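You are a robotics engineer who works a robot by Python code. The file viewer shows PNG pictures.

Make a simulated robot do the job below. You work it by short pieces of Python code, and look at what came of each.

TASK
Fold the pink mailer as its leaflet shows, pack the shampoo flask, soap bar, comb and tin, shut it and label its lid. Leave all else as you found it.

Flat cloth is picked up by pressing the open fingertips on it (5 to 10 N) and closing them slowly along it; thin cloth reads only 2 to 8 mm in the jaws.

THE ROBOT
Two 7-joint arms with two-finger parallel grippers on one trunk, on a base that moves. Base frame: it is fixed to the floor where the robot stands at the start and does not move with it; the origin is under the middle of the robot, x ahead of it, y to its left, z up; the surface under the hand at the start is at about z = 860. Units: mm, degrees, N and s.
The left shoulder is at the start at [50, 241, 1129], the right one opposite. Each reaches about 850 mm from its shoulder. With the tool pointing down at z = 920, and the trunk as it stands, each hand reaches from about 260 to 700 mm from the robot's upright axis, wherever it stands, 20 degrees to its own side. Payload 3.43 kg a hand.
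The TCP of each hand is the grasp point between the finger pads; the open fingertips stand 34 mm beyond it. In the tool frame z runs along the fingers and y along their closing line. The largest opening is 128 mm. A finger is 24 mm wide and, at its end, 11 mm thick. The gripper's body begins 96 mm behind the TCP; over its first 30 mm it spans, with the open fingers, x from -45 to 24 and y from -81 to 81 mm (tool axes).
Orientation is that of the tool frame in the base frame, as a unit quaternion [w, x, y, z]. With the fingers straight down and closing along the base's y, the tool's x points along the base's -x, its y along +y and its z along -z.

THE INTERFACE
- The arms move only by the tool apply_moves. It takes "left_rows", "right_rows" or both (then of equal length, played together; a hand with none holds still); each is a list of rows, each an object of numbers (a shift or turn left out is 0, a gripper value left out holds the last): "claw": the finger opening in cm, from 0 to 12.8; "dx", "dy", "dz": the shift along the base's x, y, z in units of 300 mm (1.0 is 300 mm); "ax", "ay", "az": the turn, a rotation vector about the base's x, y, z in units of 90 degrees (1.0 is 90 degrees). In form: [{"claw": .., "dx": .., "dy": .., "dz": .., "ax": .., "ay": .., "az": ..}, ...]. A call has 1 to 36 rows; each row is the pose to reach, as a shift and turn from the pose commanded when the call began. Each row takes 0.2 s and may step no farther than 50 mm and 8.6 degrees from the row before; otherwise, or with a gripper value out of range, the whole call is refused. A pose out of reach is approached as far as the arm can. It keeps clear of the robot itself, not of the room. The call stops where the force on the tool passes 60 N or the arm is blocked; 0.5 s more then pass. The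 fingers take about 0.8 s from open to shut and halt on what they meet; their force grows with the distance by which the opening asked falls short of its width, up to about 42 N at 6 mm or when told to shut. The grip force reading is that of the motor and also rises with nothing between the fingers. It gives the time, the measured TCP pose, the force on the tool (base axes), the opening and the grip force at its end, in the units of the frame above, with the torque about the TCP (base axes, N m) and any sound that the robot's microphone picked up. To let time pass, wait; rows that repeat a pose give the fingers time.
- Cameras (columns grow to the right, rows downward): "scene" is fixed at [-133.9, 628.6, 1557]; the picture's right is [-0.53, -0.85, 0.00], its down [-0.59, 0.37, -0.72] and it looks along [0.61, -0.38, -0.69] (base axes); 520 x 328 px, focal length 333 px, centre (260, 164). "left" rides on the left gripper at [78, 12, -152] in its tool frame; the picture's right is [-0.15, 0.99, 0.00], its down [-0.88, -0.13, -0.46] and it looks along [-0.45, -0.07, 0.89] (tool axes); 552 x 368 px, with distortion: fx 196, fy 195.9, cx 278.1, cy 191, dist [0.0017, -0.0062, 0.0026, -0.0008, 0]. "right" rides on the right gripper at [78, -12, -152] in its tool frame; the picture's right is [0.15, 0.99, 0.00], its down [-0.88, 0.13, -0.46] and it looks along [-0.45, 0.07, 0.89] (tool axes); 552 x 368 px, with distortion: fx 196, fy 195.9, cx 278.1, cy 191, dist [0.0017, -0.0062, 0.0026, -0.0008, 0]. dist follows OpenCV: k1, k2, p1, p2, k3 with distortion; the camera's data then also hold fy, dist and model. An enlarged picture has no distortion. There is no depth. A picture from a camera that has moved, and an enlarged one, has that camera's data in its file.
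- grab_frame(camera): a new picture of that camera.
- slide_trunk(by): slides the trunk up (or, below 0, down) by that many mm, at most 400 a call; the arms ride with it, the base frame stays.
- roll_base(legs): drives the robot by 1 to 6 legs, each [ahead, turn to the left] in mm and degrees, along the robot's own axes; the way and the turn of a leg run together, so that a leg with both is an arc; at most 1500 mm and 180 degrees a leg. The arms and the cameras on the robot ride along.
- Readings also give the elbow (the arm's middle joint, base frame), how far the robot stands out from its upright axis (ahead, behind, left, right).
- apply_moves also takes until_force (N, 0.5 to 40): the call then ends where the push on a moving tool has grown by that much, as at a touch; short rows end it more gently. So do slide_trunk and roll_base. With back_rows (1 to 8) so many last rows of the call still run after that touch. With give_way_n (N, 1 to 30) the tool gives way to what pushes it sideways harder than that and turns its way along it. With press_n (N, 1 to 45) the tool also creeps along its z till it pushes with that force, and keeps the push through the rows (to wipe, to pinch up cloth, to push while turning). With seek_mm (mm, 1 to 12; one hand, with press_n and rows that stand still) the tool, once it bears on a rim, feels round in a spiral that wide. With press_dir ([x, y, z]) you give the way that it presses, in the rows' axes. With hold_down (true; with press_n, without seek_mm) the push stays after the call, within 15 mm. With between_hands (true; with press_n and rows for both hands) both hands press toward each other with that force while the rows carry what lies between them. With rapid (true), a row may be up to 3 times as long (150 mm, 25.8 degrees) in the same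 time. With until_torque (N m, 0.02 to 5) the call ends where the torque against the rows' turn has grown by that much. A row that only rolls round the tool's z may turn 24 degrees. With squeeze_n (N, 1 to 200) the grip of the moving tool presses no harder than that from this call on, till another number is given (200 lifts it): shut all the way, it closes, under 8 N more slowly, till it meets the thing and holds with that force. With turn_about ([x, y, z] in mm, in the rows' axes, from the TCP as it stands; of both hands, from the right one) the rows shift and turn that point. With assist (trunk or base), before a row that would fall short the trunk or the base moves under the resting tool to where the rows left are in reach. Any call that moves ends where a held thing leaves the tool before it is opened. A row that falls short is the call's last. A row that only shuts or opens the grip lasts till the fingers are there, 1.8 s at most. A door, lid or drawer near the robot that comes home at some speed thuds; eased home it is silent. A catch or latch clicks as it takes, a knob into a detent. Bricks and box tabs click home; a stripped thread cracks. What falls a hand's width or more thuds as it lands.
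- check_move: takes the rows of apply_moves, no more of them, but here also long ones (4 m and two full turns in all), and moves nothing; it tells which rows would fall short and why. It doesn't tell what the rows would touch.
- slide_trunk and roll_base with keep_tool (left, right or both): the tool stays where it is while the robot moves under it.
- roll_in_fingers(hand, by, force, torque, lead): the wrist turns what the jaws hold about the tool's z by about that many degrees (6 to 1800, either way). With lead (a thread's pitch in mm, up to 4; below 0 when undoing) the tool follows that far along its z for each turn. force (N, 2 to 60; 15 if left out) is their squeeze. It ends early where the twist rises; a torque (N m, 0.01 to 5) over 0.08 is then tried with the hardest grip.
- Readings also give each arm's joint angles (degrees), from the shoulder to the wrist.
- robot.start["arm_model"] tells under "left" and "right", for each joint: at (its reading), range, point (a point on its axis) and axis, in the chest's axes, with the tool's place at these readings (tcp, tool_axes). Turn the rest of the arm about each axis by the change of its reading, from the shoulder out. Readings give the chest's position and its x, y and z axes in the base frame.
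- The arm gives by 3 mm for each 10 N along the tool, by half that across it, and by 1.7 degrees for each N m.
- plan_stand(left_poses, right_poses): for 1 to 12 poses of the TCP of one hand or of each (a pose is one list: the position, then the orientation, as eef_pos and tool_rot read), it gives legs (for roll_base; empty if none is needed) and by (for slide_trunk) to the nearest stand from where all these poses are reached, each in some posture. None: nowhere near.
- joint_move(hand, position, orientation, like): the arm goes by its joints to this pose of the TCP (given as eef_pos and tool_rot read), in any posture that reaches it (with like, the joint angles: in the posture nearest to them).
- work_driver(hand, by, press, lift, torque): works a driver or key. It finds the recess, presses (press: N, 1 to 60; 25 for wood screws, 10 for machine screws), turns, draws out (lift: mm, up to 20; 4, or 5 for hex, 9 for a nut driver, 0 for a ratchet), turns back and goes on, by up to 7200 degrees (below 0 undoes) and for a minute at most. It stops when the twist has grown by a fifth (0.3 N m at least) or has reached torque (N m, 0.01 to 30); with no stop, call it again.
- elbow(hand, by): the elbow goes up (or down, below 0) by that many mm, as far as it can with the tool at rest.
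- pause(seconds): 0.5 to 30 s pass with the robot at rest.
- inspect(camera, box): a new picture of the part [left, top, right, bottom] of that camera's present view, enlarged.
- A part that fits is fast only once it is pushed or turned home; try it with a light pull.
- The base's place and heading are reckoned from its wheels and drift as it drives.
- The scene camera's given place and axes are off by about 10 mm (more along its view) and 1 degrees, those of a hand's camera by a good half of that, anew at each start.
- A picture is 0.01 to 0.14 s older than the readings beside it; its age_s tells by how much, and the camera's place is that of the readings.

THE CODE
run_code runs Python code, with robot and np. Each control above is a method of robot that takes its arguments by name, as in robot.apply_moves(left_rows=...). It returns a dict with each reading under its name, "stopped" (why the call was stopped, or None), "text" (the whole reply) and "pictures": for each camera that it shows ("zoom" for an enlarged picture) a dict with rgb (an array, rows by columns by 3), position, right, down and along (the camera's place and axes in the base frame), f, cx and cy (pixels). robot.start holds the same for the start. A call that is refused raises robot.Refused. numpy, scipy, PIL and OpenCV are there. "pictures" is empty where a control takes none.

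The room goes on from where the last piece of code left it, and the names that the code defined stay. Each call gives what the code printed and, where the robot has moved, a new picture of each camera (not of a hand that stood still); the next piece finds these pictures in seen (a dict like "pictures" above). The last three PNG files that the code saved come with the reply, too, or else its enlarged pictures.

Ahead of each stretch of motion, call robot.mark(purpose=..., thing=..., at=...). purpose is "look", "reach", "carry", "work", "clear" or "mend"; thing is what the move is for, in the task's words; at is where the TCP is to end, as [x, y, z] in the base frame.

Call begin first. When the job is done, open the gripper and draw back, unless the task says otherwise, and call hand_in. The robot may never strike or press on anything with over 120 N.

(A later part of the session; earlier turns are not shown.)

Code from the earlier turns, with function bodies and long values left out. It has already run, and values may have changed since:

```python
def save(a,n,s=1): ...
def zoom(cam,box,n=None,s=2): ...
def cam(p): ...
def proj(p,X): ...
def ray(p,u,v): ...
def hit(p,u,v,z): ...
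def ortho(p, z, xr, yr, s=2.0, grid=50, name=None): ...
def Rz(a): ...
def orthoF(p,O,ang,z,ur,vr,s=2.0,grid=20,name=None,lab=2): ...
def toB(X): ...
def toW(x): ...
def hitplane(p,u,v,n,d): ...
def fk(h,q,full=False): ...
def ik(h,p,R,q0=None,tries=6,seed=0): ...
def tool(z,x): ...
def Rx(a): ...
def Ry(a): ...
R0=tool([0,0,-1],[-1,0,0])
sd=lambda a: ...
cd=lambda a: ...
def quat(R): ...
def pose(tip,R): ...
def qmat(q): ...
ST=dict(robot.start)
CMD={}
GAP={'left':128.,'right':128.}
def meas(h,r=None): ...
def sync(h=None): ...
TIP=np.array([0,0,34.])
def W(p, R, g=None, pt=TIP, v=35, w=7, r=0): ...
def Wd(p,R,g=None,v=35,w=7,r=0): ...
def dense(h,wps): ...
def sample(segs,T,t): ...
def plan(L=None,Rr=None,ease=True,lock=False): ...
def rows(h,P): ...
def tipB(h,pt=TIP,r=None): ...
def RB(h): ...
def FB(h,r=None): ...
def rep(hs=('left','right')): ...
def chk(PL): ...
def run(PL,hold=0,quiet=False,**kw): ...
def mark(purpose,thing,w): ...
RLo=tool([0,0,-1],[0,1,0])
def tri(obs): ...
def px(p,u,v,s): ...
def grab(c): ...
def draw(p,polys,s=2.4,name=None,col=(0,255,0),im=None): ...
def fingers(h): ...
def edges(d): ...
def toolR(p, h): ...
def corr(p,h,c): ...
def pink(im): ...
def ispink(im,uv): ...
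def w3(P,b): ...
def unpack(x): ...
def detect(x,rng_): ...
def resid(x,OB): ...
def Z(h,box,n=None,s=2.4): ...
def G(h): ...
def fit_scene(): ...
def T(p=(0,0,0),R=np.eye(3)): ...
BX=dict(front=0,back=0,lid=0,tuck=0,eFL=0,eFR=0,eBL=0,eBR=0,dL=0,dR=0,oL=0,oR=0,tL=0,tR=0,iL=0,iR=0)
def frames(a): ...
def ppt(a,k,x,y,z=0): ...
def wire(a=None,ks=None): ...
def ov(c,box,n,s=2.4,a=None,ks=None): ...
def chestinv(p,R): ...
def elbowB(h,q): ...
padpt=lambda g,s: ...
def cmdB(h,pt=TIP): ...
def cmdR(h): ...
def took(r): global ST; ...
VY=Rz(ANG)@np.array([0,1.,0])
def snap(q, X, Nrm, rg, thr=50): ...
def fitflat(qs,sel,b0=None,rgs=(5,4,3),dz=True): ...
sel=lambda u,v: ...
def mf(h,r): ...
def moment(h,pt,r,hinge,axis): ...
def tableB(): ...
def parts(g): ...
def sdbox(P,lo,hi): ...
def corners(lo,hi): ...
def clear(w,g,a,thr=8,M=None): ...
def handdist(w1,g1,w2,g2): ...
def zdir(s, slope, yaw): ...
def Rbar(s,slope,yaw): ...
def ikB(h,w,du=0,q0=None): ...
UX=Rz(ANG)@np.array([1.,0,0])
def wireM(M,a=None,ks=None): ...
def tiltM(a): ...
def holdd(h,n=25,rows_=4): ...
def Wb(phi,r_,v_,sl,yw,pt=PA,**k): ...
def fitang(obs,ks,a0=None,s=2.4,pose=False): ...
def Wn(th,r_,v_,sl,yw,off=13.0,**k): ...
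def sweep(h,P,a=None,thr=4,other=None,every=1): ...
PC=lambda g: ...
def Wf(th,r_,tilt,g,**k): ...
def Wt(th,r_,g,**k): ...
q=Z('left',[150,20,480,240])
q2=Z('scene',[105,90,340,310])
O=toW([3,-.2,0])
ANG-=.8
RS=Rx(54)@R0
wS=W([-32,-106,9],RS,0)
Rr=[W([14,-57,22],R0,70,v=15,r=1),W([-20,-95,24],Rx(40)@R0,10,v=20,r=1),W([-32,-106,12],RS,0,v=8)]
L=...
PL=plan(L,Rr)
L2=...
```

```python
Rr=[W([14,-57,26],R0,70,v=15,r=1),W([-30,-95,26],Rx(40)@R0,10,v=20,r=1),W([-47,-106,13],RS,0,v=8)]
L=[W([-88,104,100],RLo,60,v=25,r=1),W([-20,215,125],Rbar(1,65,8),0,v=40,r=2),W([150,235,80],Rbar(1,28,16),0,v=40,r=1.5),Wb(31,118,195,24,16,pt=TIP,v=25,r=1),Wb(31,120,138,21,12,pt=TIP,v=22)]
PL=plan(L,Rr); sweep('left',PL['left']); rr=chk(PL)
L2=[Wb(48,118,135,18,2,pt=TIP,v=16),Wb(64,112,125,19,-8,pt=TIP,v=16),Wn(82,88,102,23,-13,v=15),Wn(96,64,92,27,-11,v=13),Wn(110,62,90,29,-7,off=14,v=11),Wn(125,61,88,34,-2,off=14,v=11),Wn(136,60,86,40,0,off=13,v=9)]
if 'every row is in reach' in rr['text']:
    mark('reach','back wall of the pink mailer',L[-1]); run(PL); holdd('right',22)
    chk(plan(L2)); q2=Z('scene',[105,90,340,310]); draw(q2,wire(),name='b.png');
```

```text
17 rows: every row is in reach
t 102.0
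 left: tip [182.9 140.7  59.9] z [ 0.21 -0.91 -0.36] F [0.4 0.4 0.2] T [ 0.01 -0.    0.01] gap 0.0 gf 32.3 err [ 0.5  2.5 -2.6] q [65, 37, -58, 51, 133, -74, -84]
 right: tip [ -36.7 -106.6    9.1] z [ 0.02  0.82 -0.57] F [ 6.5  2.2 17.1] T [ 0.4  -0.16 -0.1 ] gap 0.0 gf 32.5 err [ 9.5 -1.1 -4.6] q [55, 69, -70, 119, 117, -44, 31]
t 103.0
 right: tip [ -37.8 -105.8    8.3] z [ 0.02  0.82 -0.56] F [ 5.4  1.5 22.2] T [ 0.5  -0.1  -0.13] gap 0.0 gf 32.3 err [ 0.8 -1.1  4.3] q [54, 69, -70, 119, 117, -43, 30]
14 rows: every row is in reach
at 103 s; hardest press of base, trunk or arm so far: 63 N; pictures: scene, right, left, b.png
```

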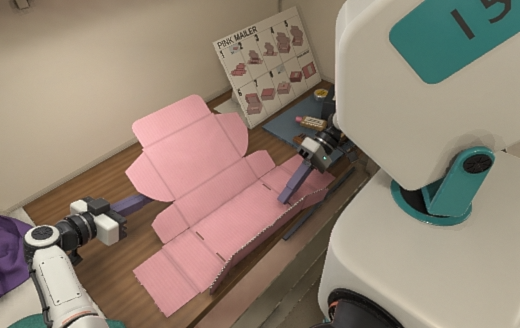

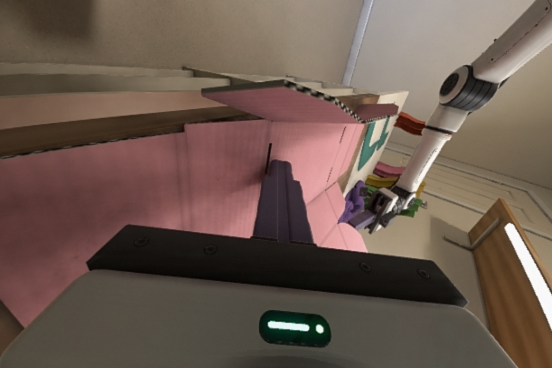

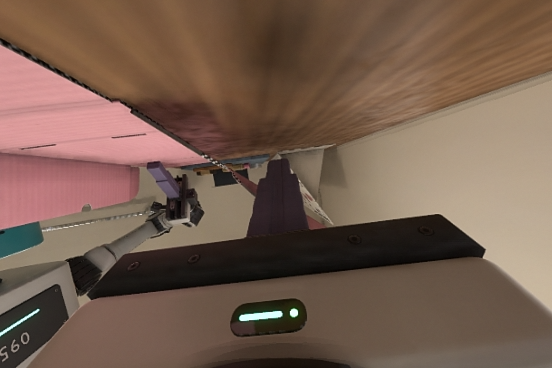

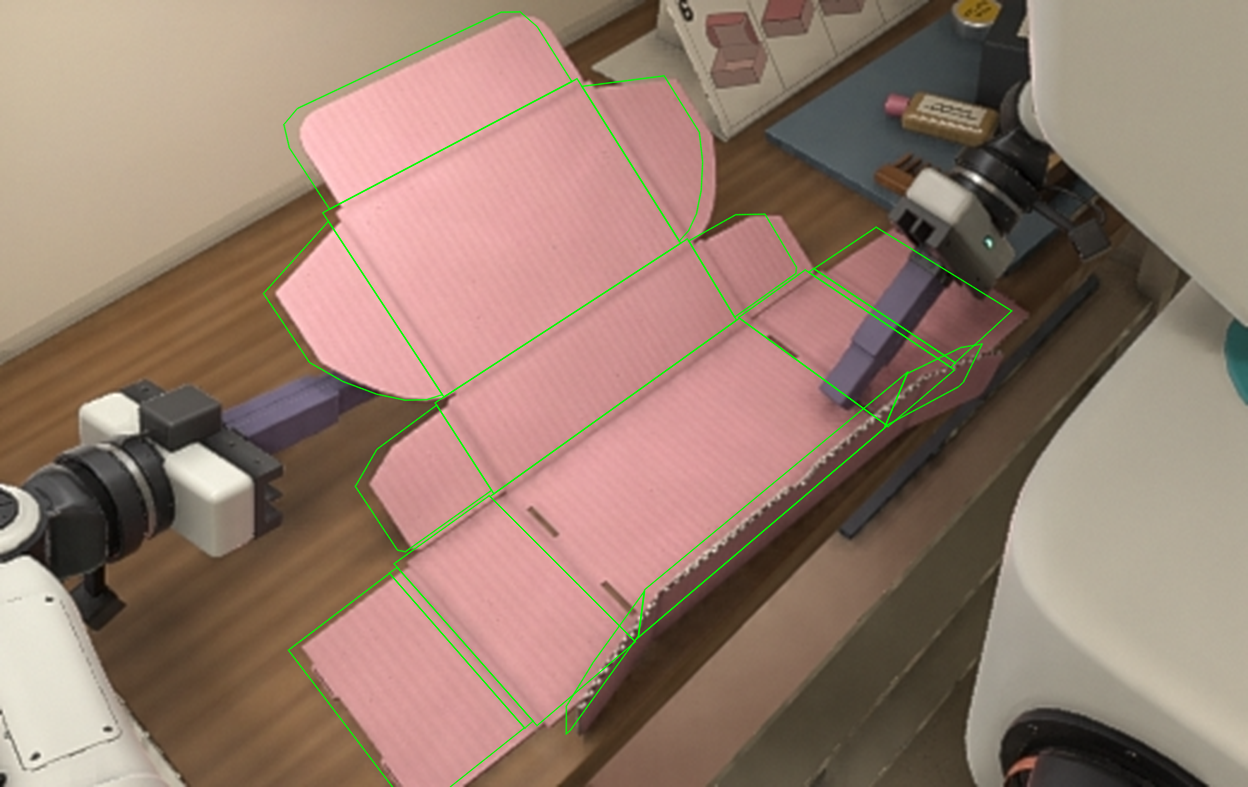

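```python
def resync(h):
    p,R=meas(h); F=np.array(ST[h+'_force']); Fz=R[:,2]*(F@R[:,2]); CMD[h]=(p-(0.3*Fz+0.15*(F-Fz)),CMD[h][1])
resync('right')
def holdd(h,n=25,rows_=4):
    return run({h:[(CMD[h][0],CMD[h][1],GAP[h])]*rows_},press_n=n,press_dir=[0,0,-1],hold_down=True)
def setpose(b):
    global O,ANG,UX,VY
    O=np.array([b[0],b[1],860.]); ANG=b[2]; UX=Rz(ANG)@np.array([1.,0,0]); VY=Rz(ANG)@np.array([0,1.,0])
zs=Z('scene',[125,140,340,325])
b=fitflat([zs],lambda u,v:abs(u)<78,np.r_[toW([-4,-8,0])[:2],ANG,861.3],rgs=(7,5,3),dz=False); setpose(b)
L2=[Wb(48,118,138,18,2,pt=TIP,v=16),Wb(64,112,126,19,-8,pt=TIP,v=16),Wn(82,88,102,23,-13,v=15),Wn(96,64,92,27,-11,v=13),Wn(110,62,90,29,-7,off=14,v=11),Wn(125,61,88,34,-2,off=14,v=11),Wn(136,60,86,40,0,off=13,v=9)]
PL=plan(L2); rr=chk(PL)
if 'every row is in reach' in rr['text']:
    mark('work','back wall of the pink mailer',L2[-1]); r=run(PL,hold=2); print(mf('left',r),mf('right',r),moment('left',TIP,r,[79,0,1],[0,-1,0]))
    a={**BX,'back':136,'lid':4}
    q2=Z('scene',[105,90,340,310]); draw(q2,wire(a),name='b.png'); q=Z('left',[60,20,460,260]); draw(q,wire(a),name='a.png');
```

```text
fit [116] 0.33 [336.32 394.7   12.15 861.3 ] shift [-8.7 -6.9  1.3] -0.83
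15 rows: every row is in reach
t 106.5
 left: tip [48.8 89.5 53.7] z [ 0.03 -0.77 -0.64] F [5.4 2.2 4.2] T [-0.01 -0.11  0.11] gap 0.0 gf 32.3 err [2.8 3.5 1.8] q [68, 51, -67, 94, 119, -67, -61]
[5.5  2.71 4.24] [ 2.24 -1.62 21.58] 0.418
at 107 s; hardest press of base, trunk or arm so far: 63 N; pictures: scene, left, b.png, a.png
```

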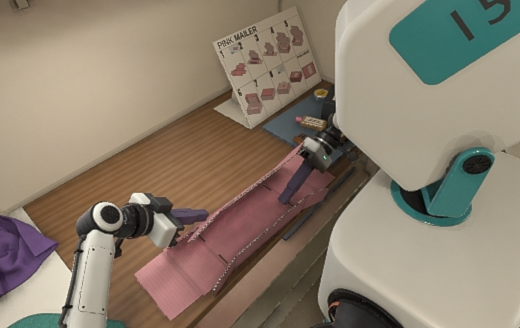

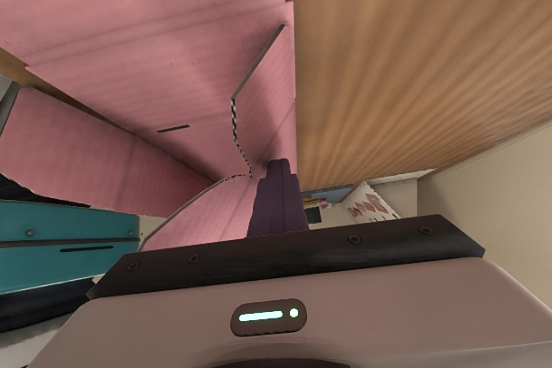

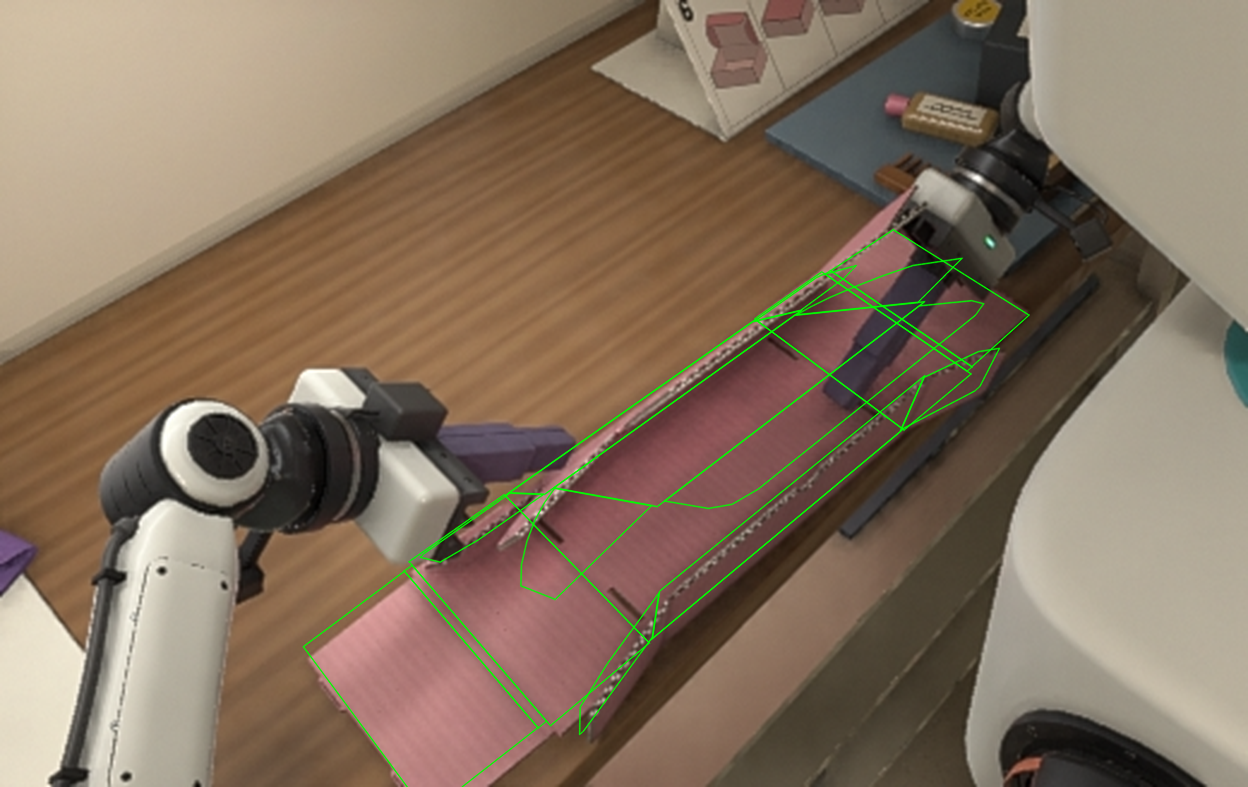

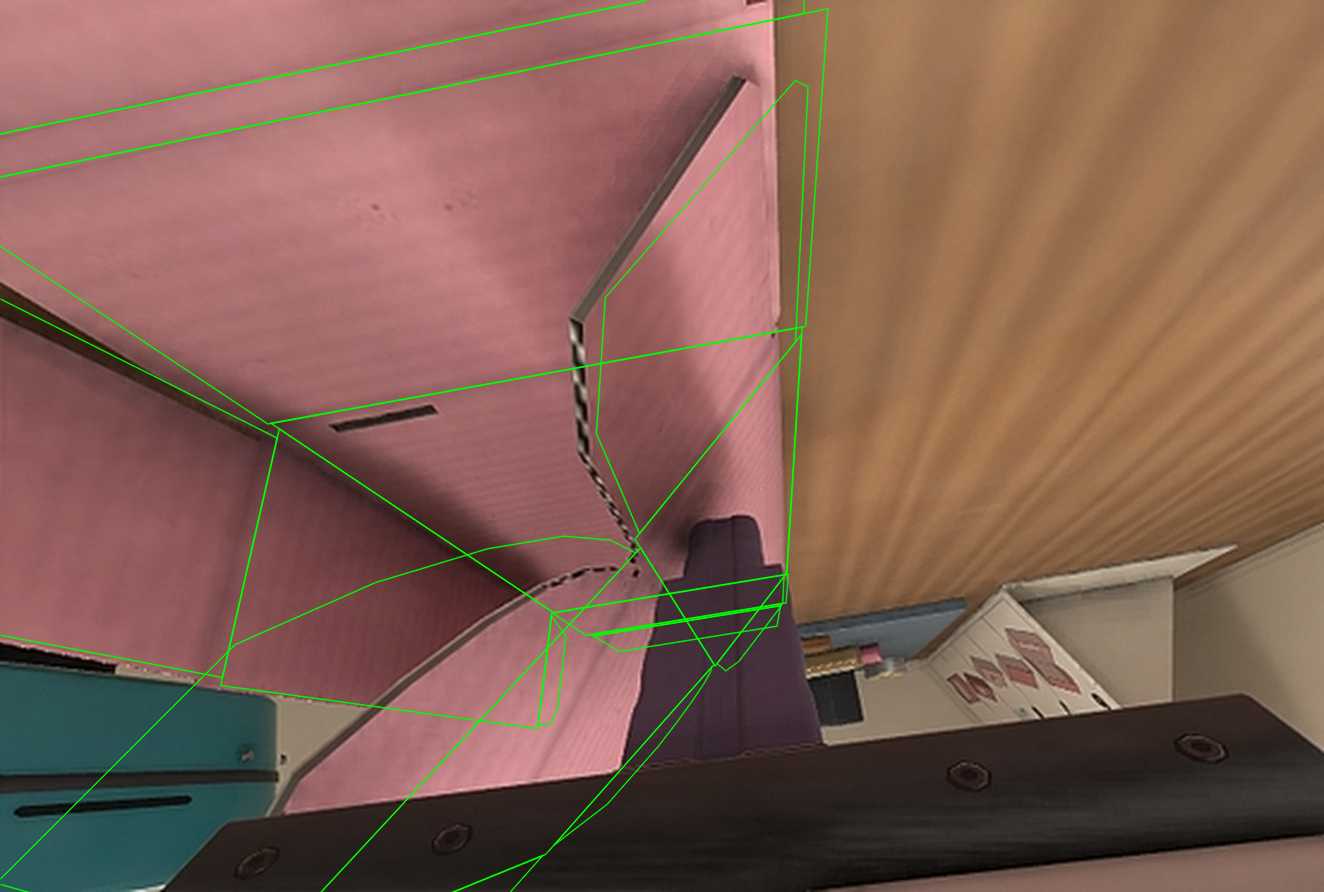

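```python
a=fitang([(q,575,320,'eBL',59,74.7),(q,738,78,'eBL',7,74.7),(q,583,455,'eBL',72,50),(q,636,548,'eBL',75,0),(q,333,428,'floor',-58,116.5),(q,436,409,'floor',-25.4,116.5),(q,298,778,'dL',68,68),(q2,311,661,'iL',73,76.1),(q2,557,734,'oL',-80,78),(q2,1029,316,'iR',-73,-76.1),(q2,498,547,'dL',122,68),(q2,915,186,'dR',122,-68)],['back','lid','eBL','dL','dR'],{**BX,'back':125},pose=True)
q3=Z('right',[150,60,450,260],'c.png'); print(clear(dict(zip('pR',meas('right'))),0,a,25))
```

```text
{'back': 129.6, 'lid': -2.7, 'eBL': 1.0, 'dL': 5.1, 'dR': -19.3} [-5.5  1.7  0.8] [1.6 1.9 0.6 0.7 2.6 2.5 1.8 3.7 1.  0.4 9.9 1.8]
f+/floor:8 f-/floor:-1 F-/floor:21 body/dR:-7 f+/oR:18 f-/oR:7 F-/oR:13 body/iR:22 f+/table:9 f-/table:0 F+/table:29 F-/table:15 body/table:23
at 107 s; hardest press of base, trunk or arm so far: 63 N; pictures: c.png
```

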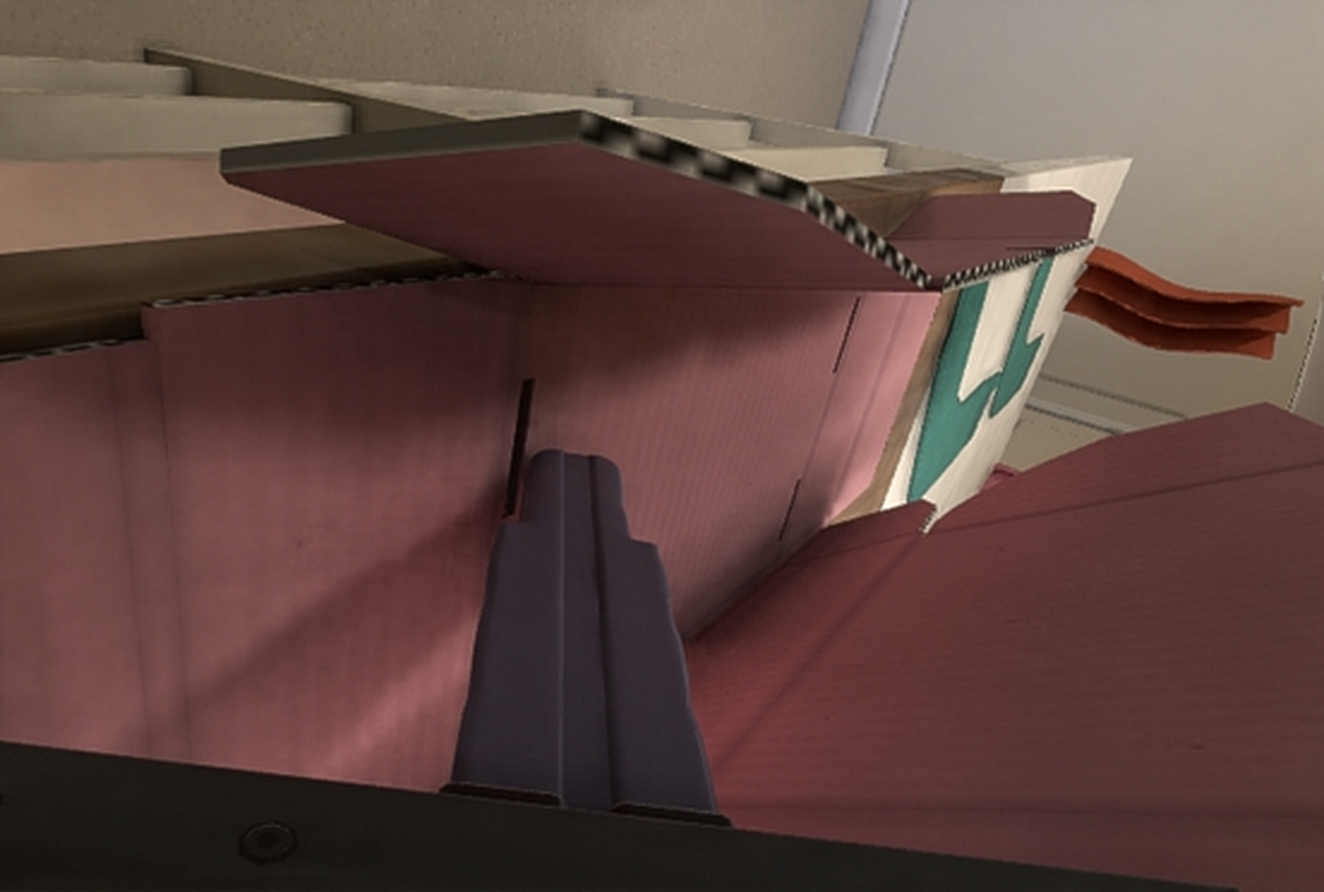

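```python
setpose(np.r_[toW([-5.5,1.7,0])[:2],ANG+1.4])
c=tipB('right'); Rc=cmdR('right'); print(c)
Rr=[W(c+[0,0,5],Rc,0,v=5),W(c+[0,-28,6],Rc,0,v=12,r=.5),W(c+[0,-29,0],Rc,0,v=5)]
mark('mend','side panel of the pink mailer',Rr[-1]); run(plan(None,Rr),quiet=True); holdd('right',22); rep(['left'])
L=[Wn(138,60,88,42,0,off=13,v=5),Wn(149,59,86,46,0,off=13,v=5)]
mark('work','back wall of the pink mailer',L[-1]); r=run(plan(L),hold=2); print(mf('left',r),mf('right',r),moment('left',TIP,r,[79,0,1],[0,-1,0]))
a={**BX,'back':145,'lid':4}
q2=Z('scene',[105,90,340,310]); draw(q2,wire(a),name='b.png'); q=Z('left',[60,20,460,260]); draw(q,wire(a),name='a.png');
```

```text
[ -28.03920327 -102.33949123    9.7510875 ]
t 109.1
 right: tip [ -30.6 -130.4    8.6] z [ 0.01  0.82 -0.57] F [-2.2  1.6 23. ] T [0.55 0.07 0.02] gap 0.0 gf 32.1 err [-0.4 -1.2  4.4] q [52, 73, -68, 118, 123, -47, 24]
 left: tip [52.4 84.  51.8] z [-0.   -0.77 -0.64] F [ 2.  -1.2  1.6] T [-0.09 -0.06  0.03] gap 0.0 gf 33.1 err [-0.7  1.1 -0.2] q [68, 51, -67, 94, 119, -68, -61]
t 110.8
 left: tip [37.3 87.8 42.9] z [ 0.02 -0.7  -0.72] F [5.3 0.9 4.6] T [-0.07 -0.11  0.11] gap 0.0 gf 32.3 err [1.3 1.9 0.4] q [70, 53, -69, 100, 112, -67, -53]
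[ 4.4  -0.22  4.3 ] [-1.86  2.34 22.62] 0.364
at 111 s; hardest press of base, trunk or arm so far: 63 N; pictures: scene, right, left, b.png, a.png
```

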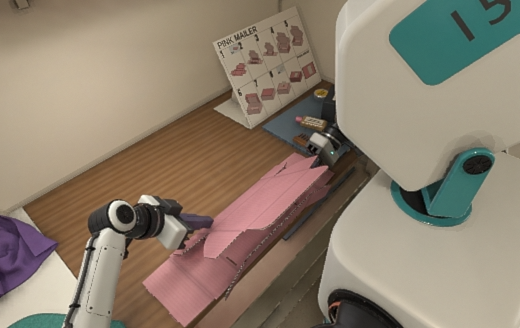

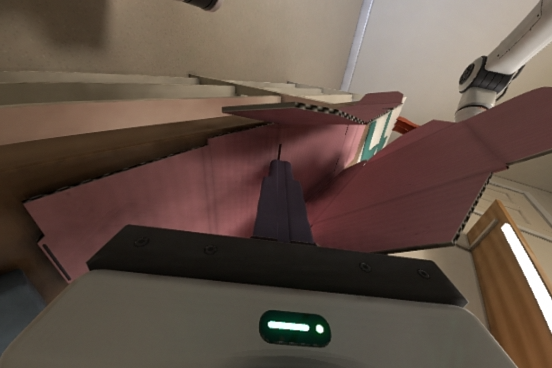

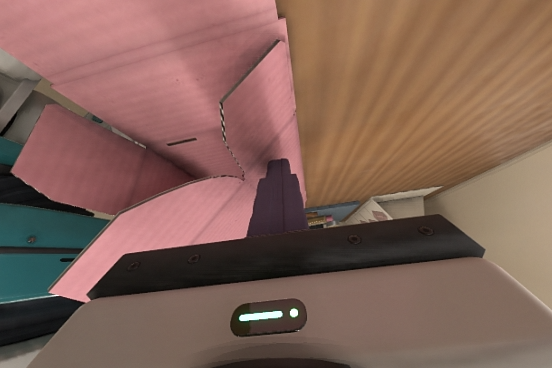

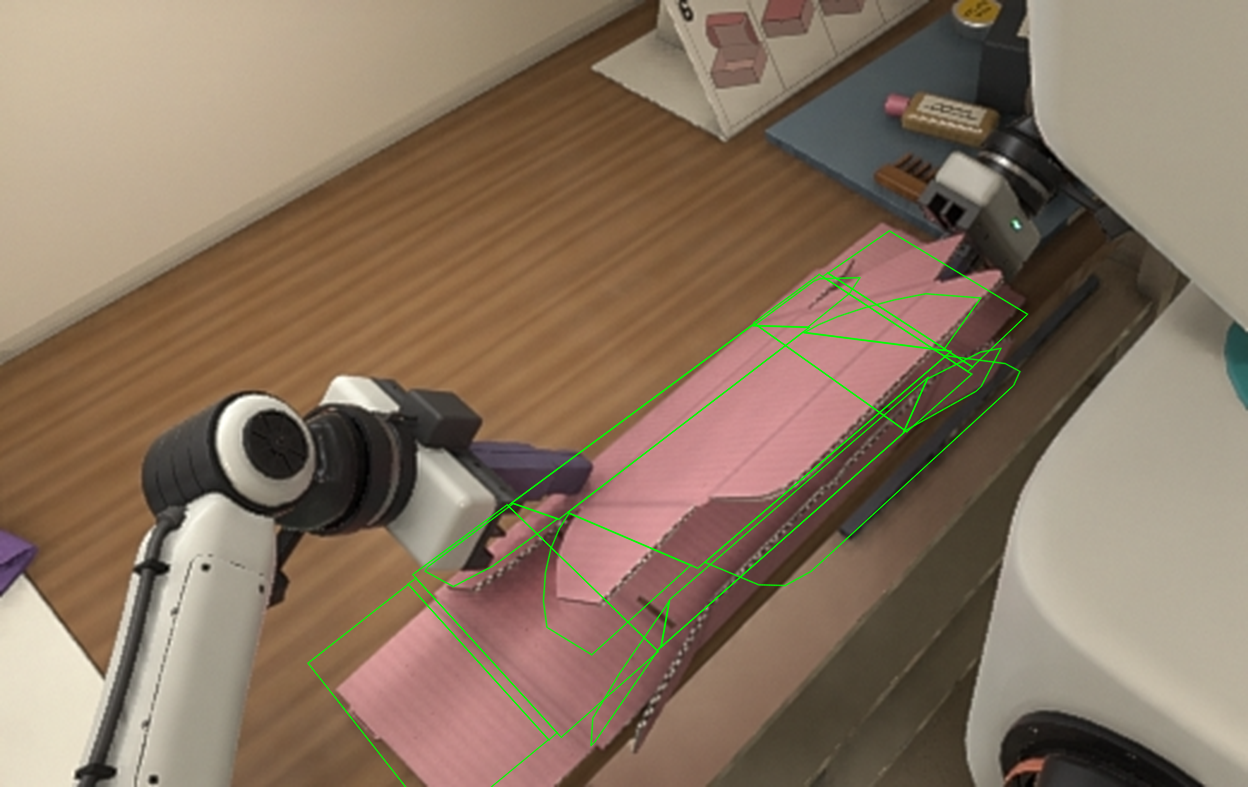

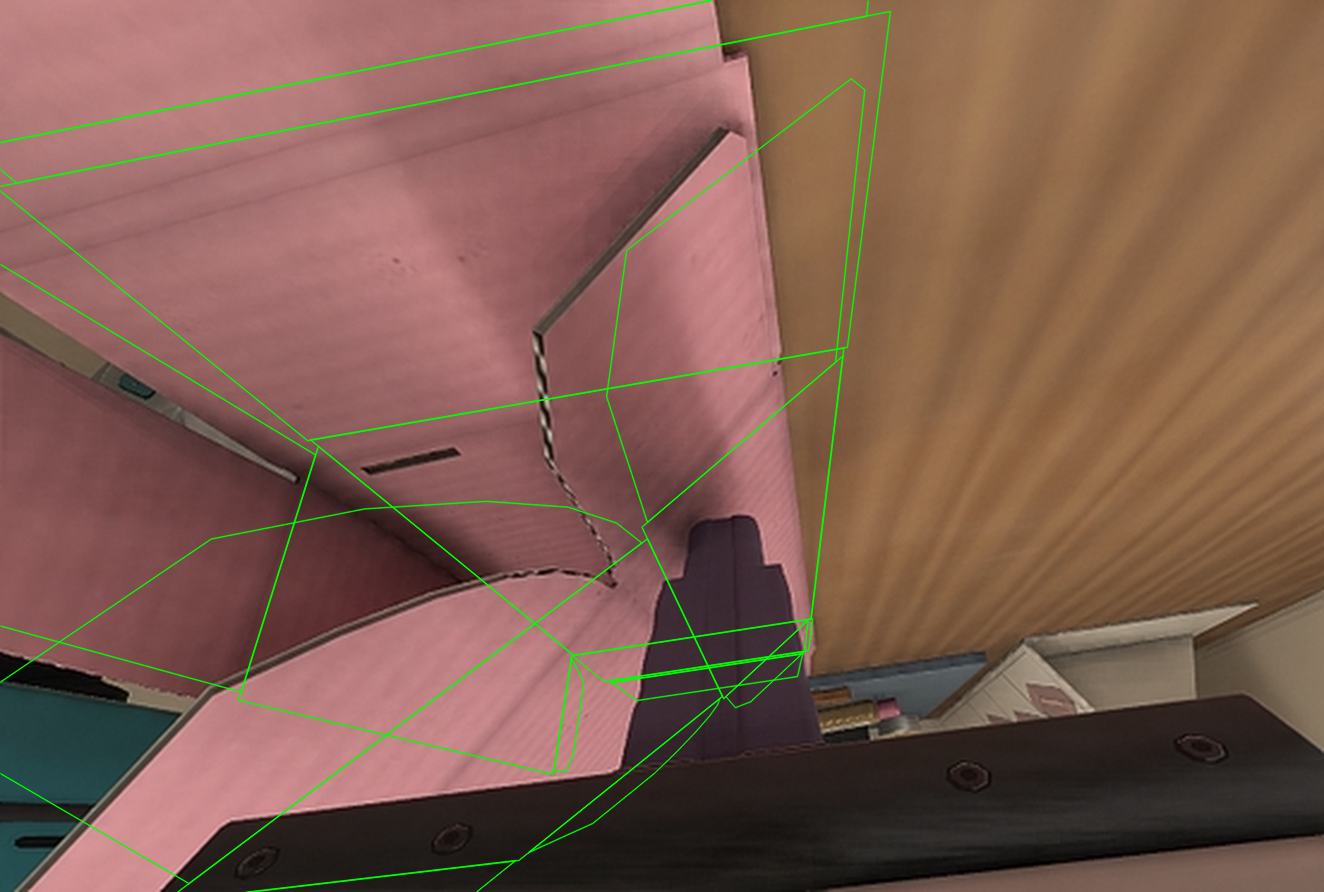

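```python
obs=[(q,538,332,'eBL',59,74.7),(q,724,130,'eBL',7,74.7),(q,549,458,'eBL',72,50),(q,612,575,'eBL',75,0),(q,363,472,'floor',-58,116.5),(q,458,451,'floor',-25.4,116.5),(q,210,690,'dL',68,68),(q,746,56,'oL',80,78),(q2,337,690,'iL',73,76.1),(q2,600,752,'oL',-80,78),(q2,1026,304,'iR',-73,-76.1),(q2,885,224,'iR',73,-76.1),(q2,604,603,'dL',122,68),(q2,557,596,'dL',68,68),(q2,965,233,'dR',122,-68),(q2,636,752,'eFL',-7,74.7)]
a=fitang(obs,['back','lid','eBL','dL','dR'],{**BX,'back':135},pose=True)
```

```text
{'back': 135.8, 'lid': 1.7, 'eBL': 0.3, 'dL': 10.6, 'dR': -3.8} [-10.5  -8.1   3.7] [0.4 0.7 1.4 2.3 1.5 1.5 1.7 1.6 0.9 3.6 2.9 1.1 2.5 1.9 1.3 1.5]
at 111 s; hardest press of base, trunk or arm so far: 63 N; pictures: none, as the robot has not moved
```

```python
setpose(np.r_[toW([-10.5,-8.1,0])[:2],ANG+3.7]); c=cmdB('left'); print(c,tipB('left'))
L=[W(c+[-3,0,-19],cmdR('left'),0,v=3)]
mark('work','back wall of the pink mailer',L[-1]); r=run(plan(L,ease=False),hold=2,until_force=14); print(mf('left',r))
a={**BX,'back':148,'lid':4}
q2=Z('scene',[105,90,340,320]); draw(q2,wire(a),name='b.png'); q=Z('left',[60,20,460,260]); draw(q,wire(a),name='a.png');
```

```text
[51.60001947 90.95972643 42.33042133] [53.90469626 92.63293655 42.87697691]
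 >> stopped in row 5 (left hand): the force on the tool changed by as much as was asked; the commanded pose now lies on the row's line, as far along as the tool got 
t 112.4
 left: tip [54.1 93.7 41.7] z [-0.02 -0.7  -0.71] F [2.6 0.3 5.9] T [-0.06 -0.03  0.  ] gap 0.0 gf 32.4 err [0.4 0.5 1.4] q [69, 53, -69, 100, 113, -67, -54]
None
at 112 s; hardest press of base, trunk or arm so far: 63 N; pictures: scene, b.png, a.png
```

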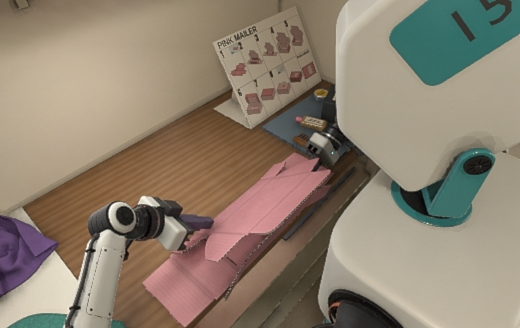

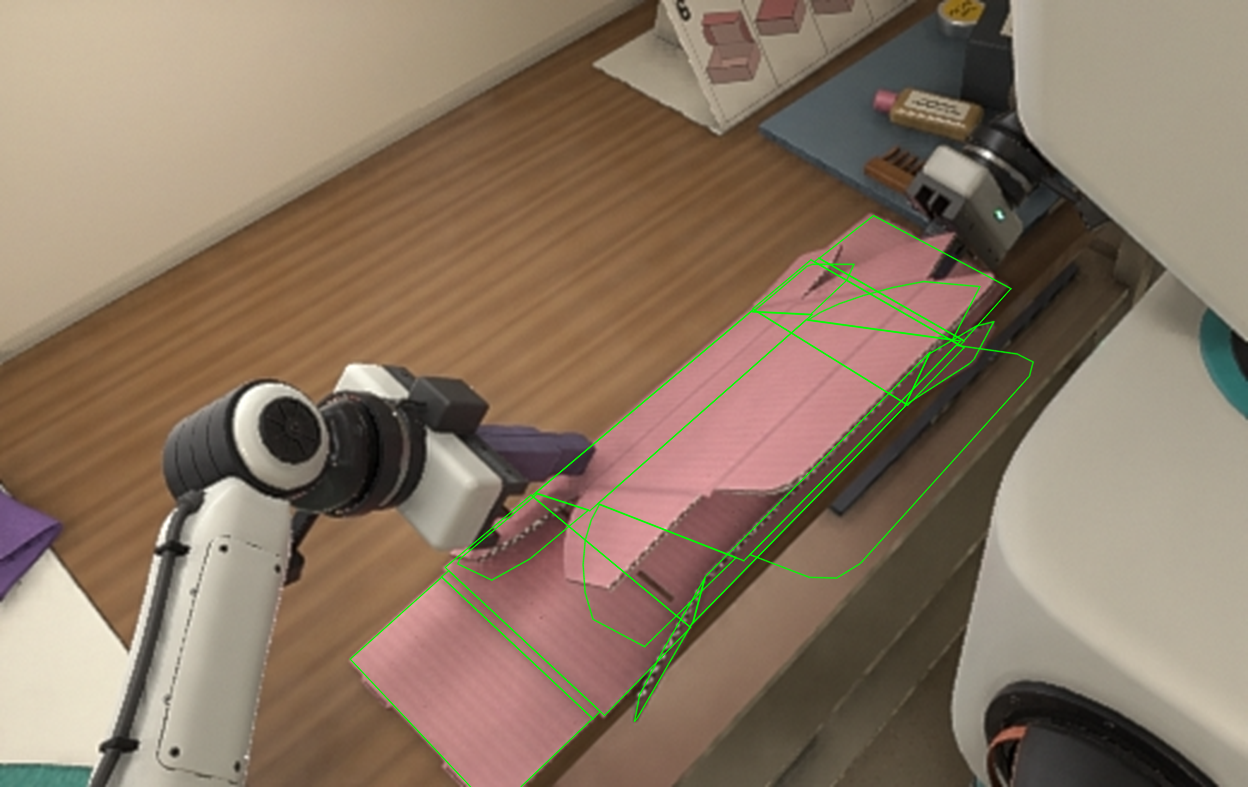

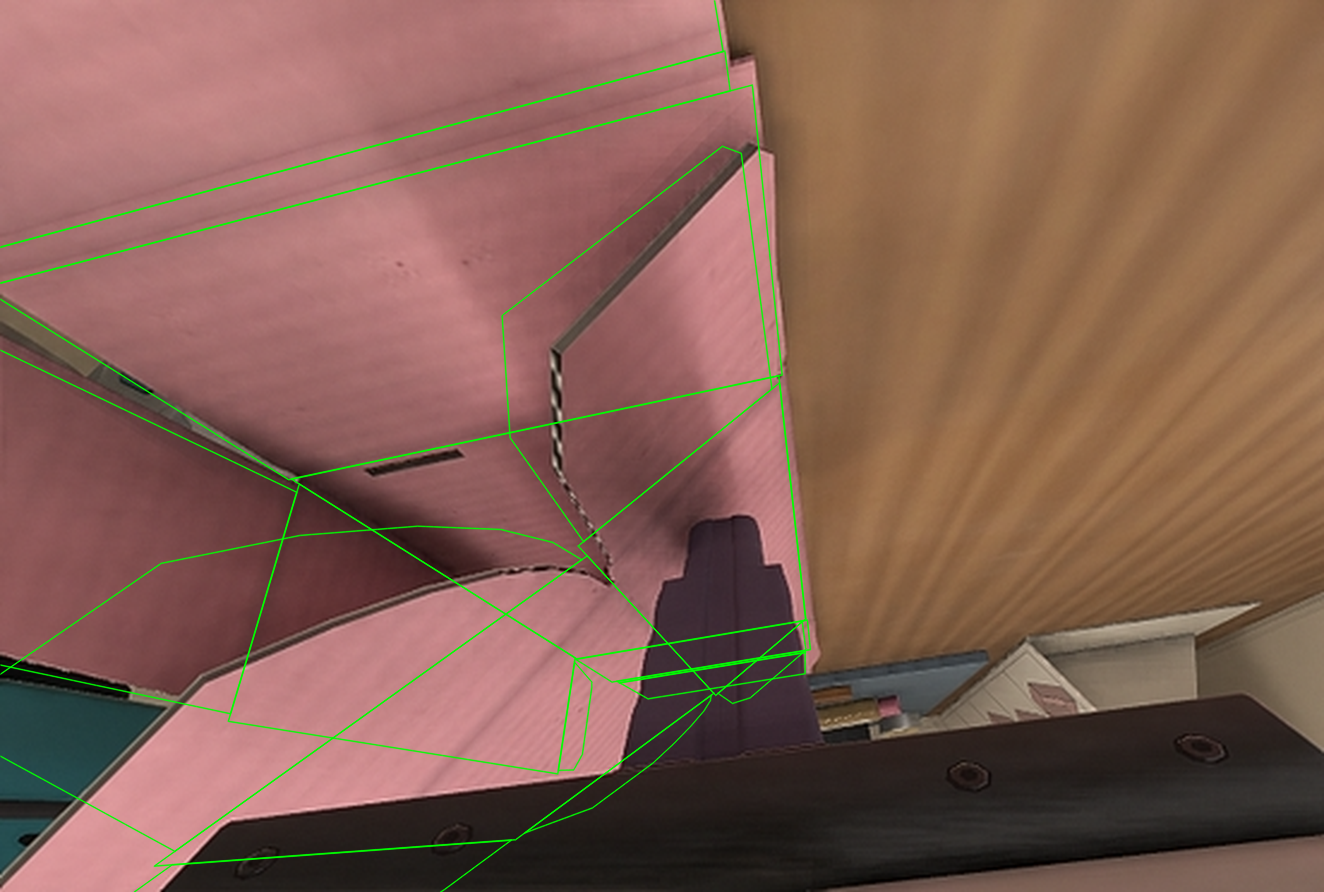

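```python
L=[W([42,92,30],cmdR('left'),0,v=3)]
mark('work','back wall of the pink mailer',L[-1]); r=run(plan(L,ease=False),until_force=24)
a={**BX,'back':146,'lid':4,'eBL':-25}
q=Z('left',[60,20,460,260]); draw(q,wire(a),name='a.png'); q2=Z('scene',[105,90,340,320]); draw(q2,wire(a),name='b.png');
```

```text
t 114.1
 left: tip [47.1 92.9 37.6] z [-0.01 -0.7  -0.71] F [ 9.5  1.9 14.5] T [-0.16 -0.17  0.13] gap 0.0 gf 32.8 err [4.5 0.8 7.7] q [68, 55, -69, 103, 111, -65, -53]
at 115 s; hardest press of base, trunk or arm so far: 63 N; pictures: scene, left, a.png, b.png
```

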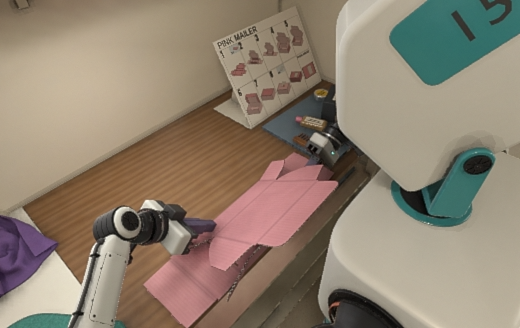

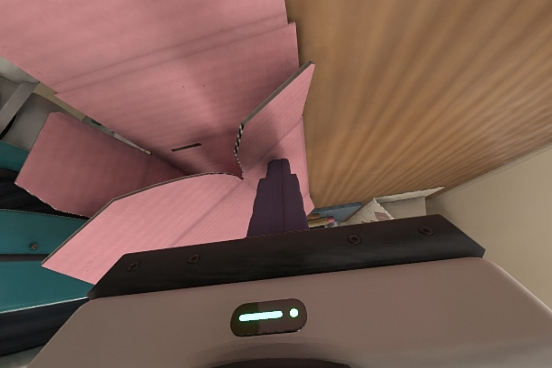

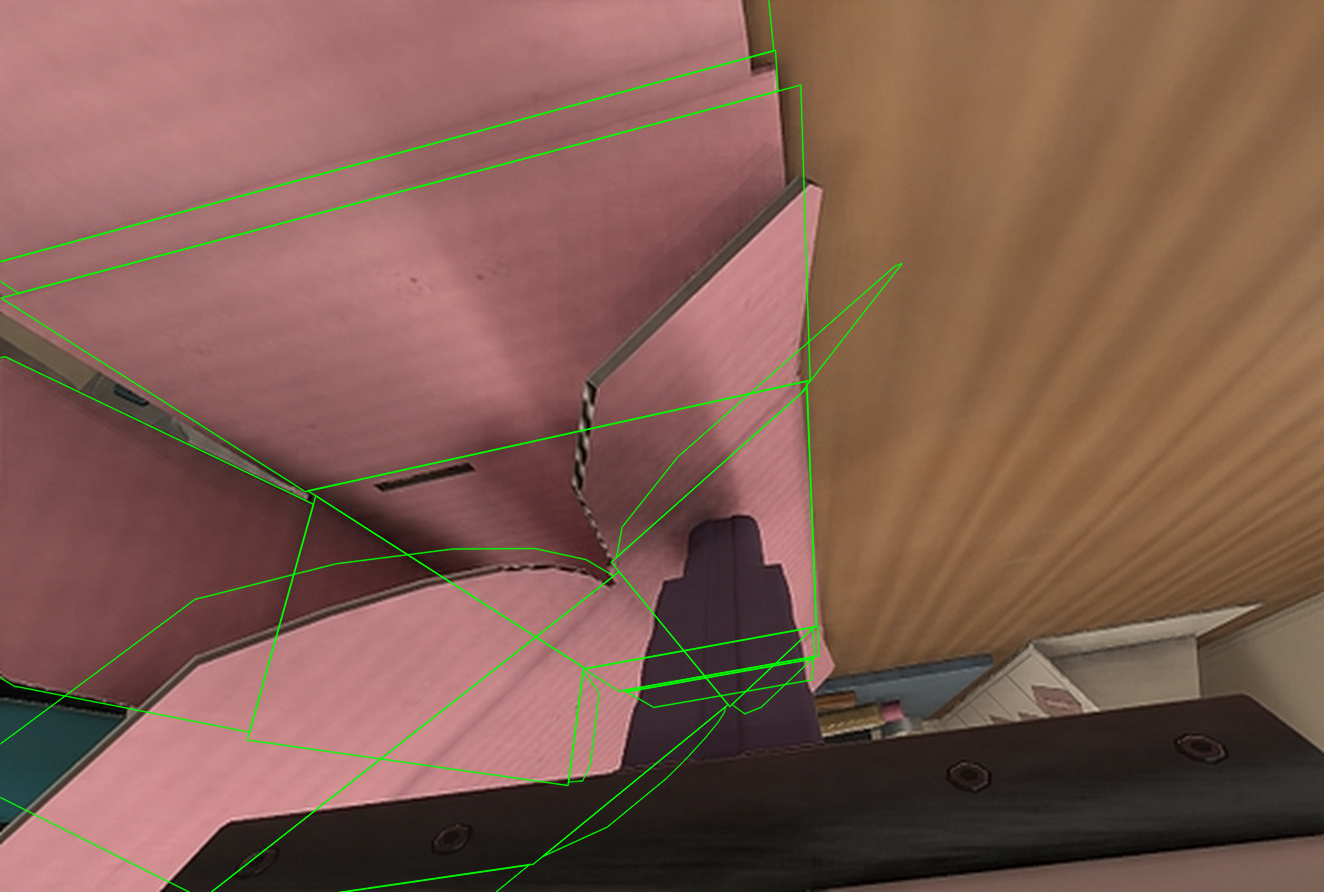

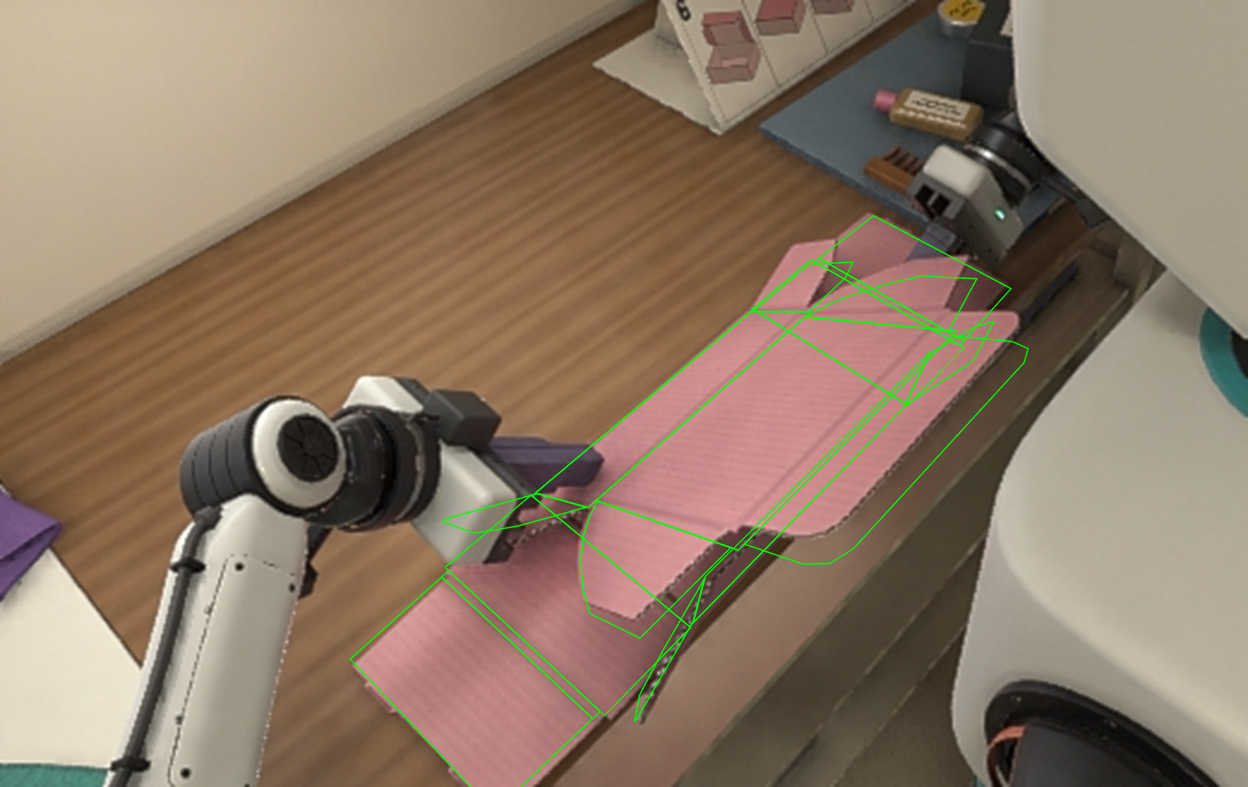

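```python
setpose(np.r_[toW([-1.5,0,0])[:2],ANG+.4]); resync('left')
L=[Wn(128,52,94,38,-3,off=14,v=8),Wn(112,58,96,30,-7,off=14,v=12),Wn(95,60,104,27,-9,off=14,v=14),Wn(75,58,132,29,-7,off=15,v=16,r=1),W([130,172,36],Rbar(1,42,3),0,v=18)]
for w,th in zip(L,(128,112,95,75,66)): print(ikB('left',w),clear(w,0,{**BX,'back':th},3))
PL=plan(L); rr=chk(PL)
if 'every row is in reach' in rr['text']:
    mark('clear','back wall of the pink mailer',L[-1]); r=run(PL)
    a={**BX,'back':67}
    q=Z('left',[60,20,460,260]); draw(q,wire(a),name='a.png'); q2=Z('scene',[105,70,340,320]); draw(q2,wire(a),name='b.png');
```

```text
(0.0, [54, 51, -50, 98, 112, -72, -57], [-175.0, 472.0, 158.0]) f-/back:1
(0.0, [52, 47, -47, 88, 119, -77, -68], [-167.0, 458.0, 143.0]) f-/back:1
(0.0, [54, 44, -47, 79, 122, -82, -74], [-154.0, 445.0, 143.0]) f-/back:2 F-/eBL:3
(0.0, [59, 45, -53, 73, 125, -82, -78], [-150.0, 451.0, 160.0]) f-/eBL:-0 F-/eBL:-3
(0.0, [62, 51, -56, 80, 114, -77, -66], [-162.0, 472.0, 180.0]) 
11 rows: every row is in reach
t 118.3
 left: tip [124.8 170.8  31.6] z [ 0.03 -0.74 -0.68] F [-0.5 -0.5  0.3] T [0.02 0.02 0.01] gap 0.0 gf 32.2 err [-4.9 -1.5 -4.2] q [68, 53, -66, 80, 119, -73, -68]
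at 118 s; hardest press of base, trunk or arm so far: 63 N; pictures: scene, left, a.png, b.png
```

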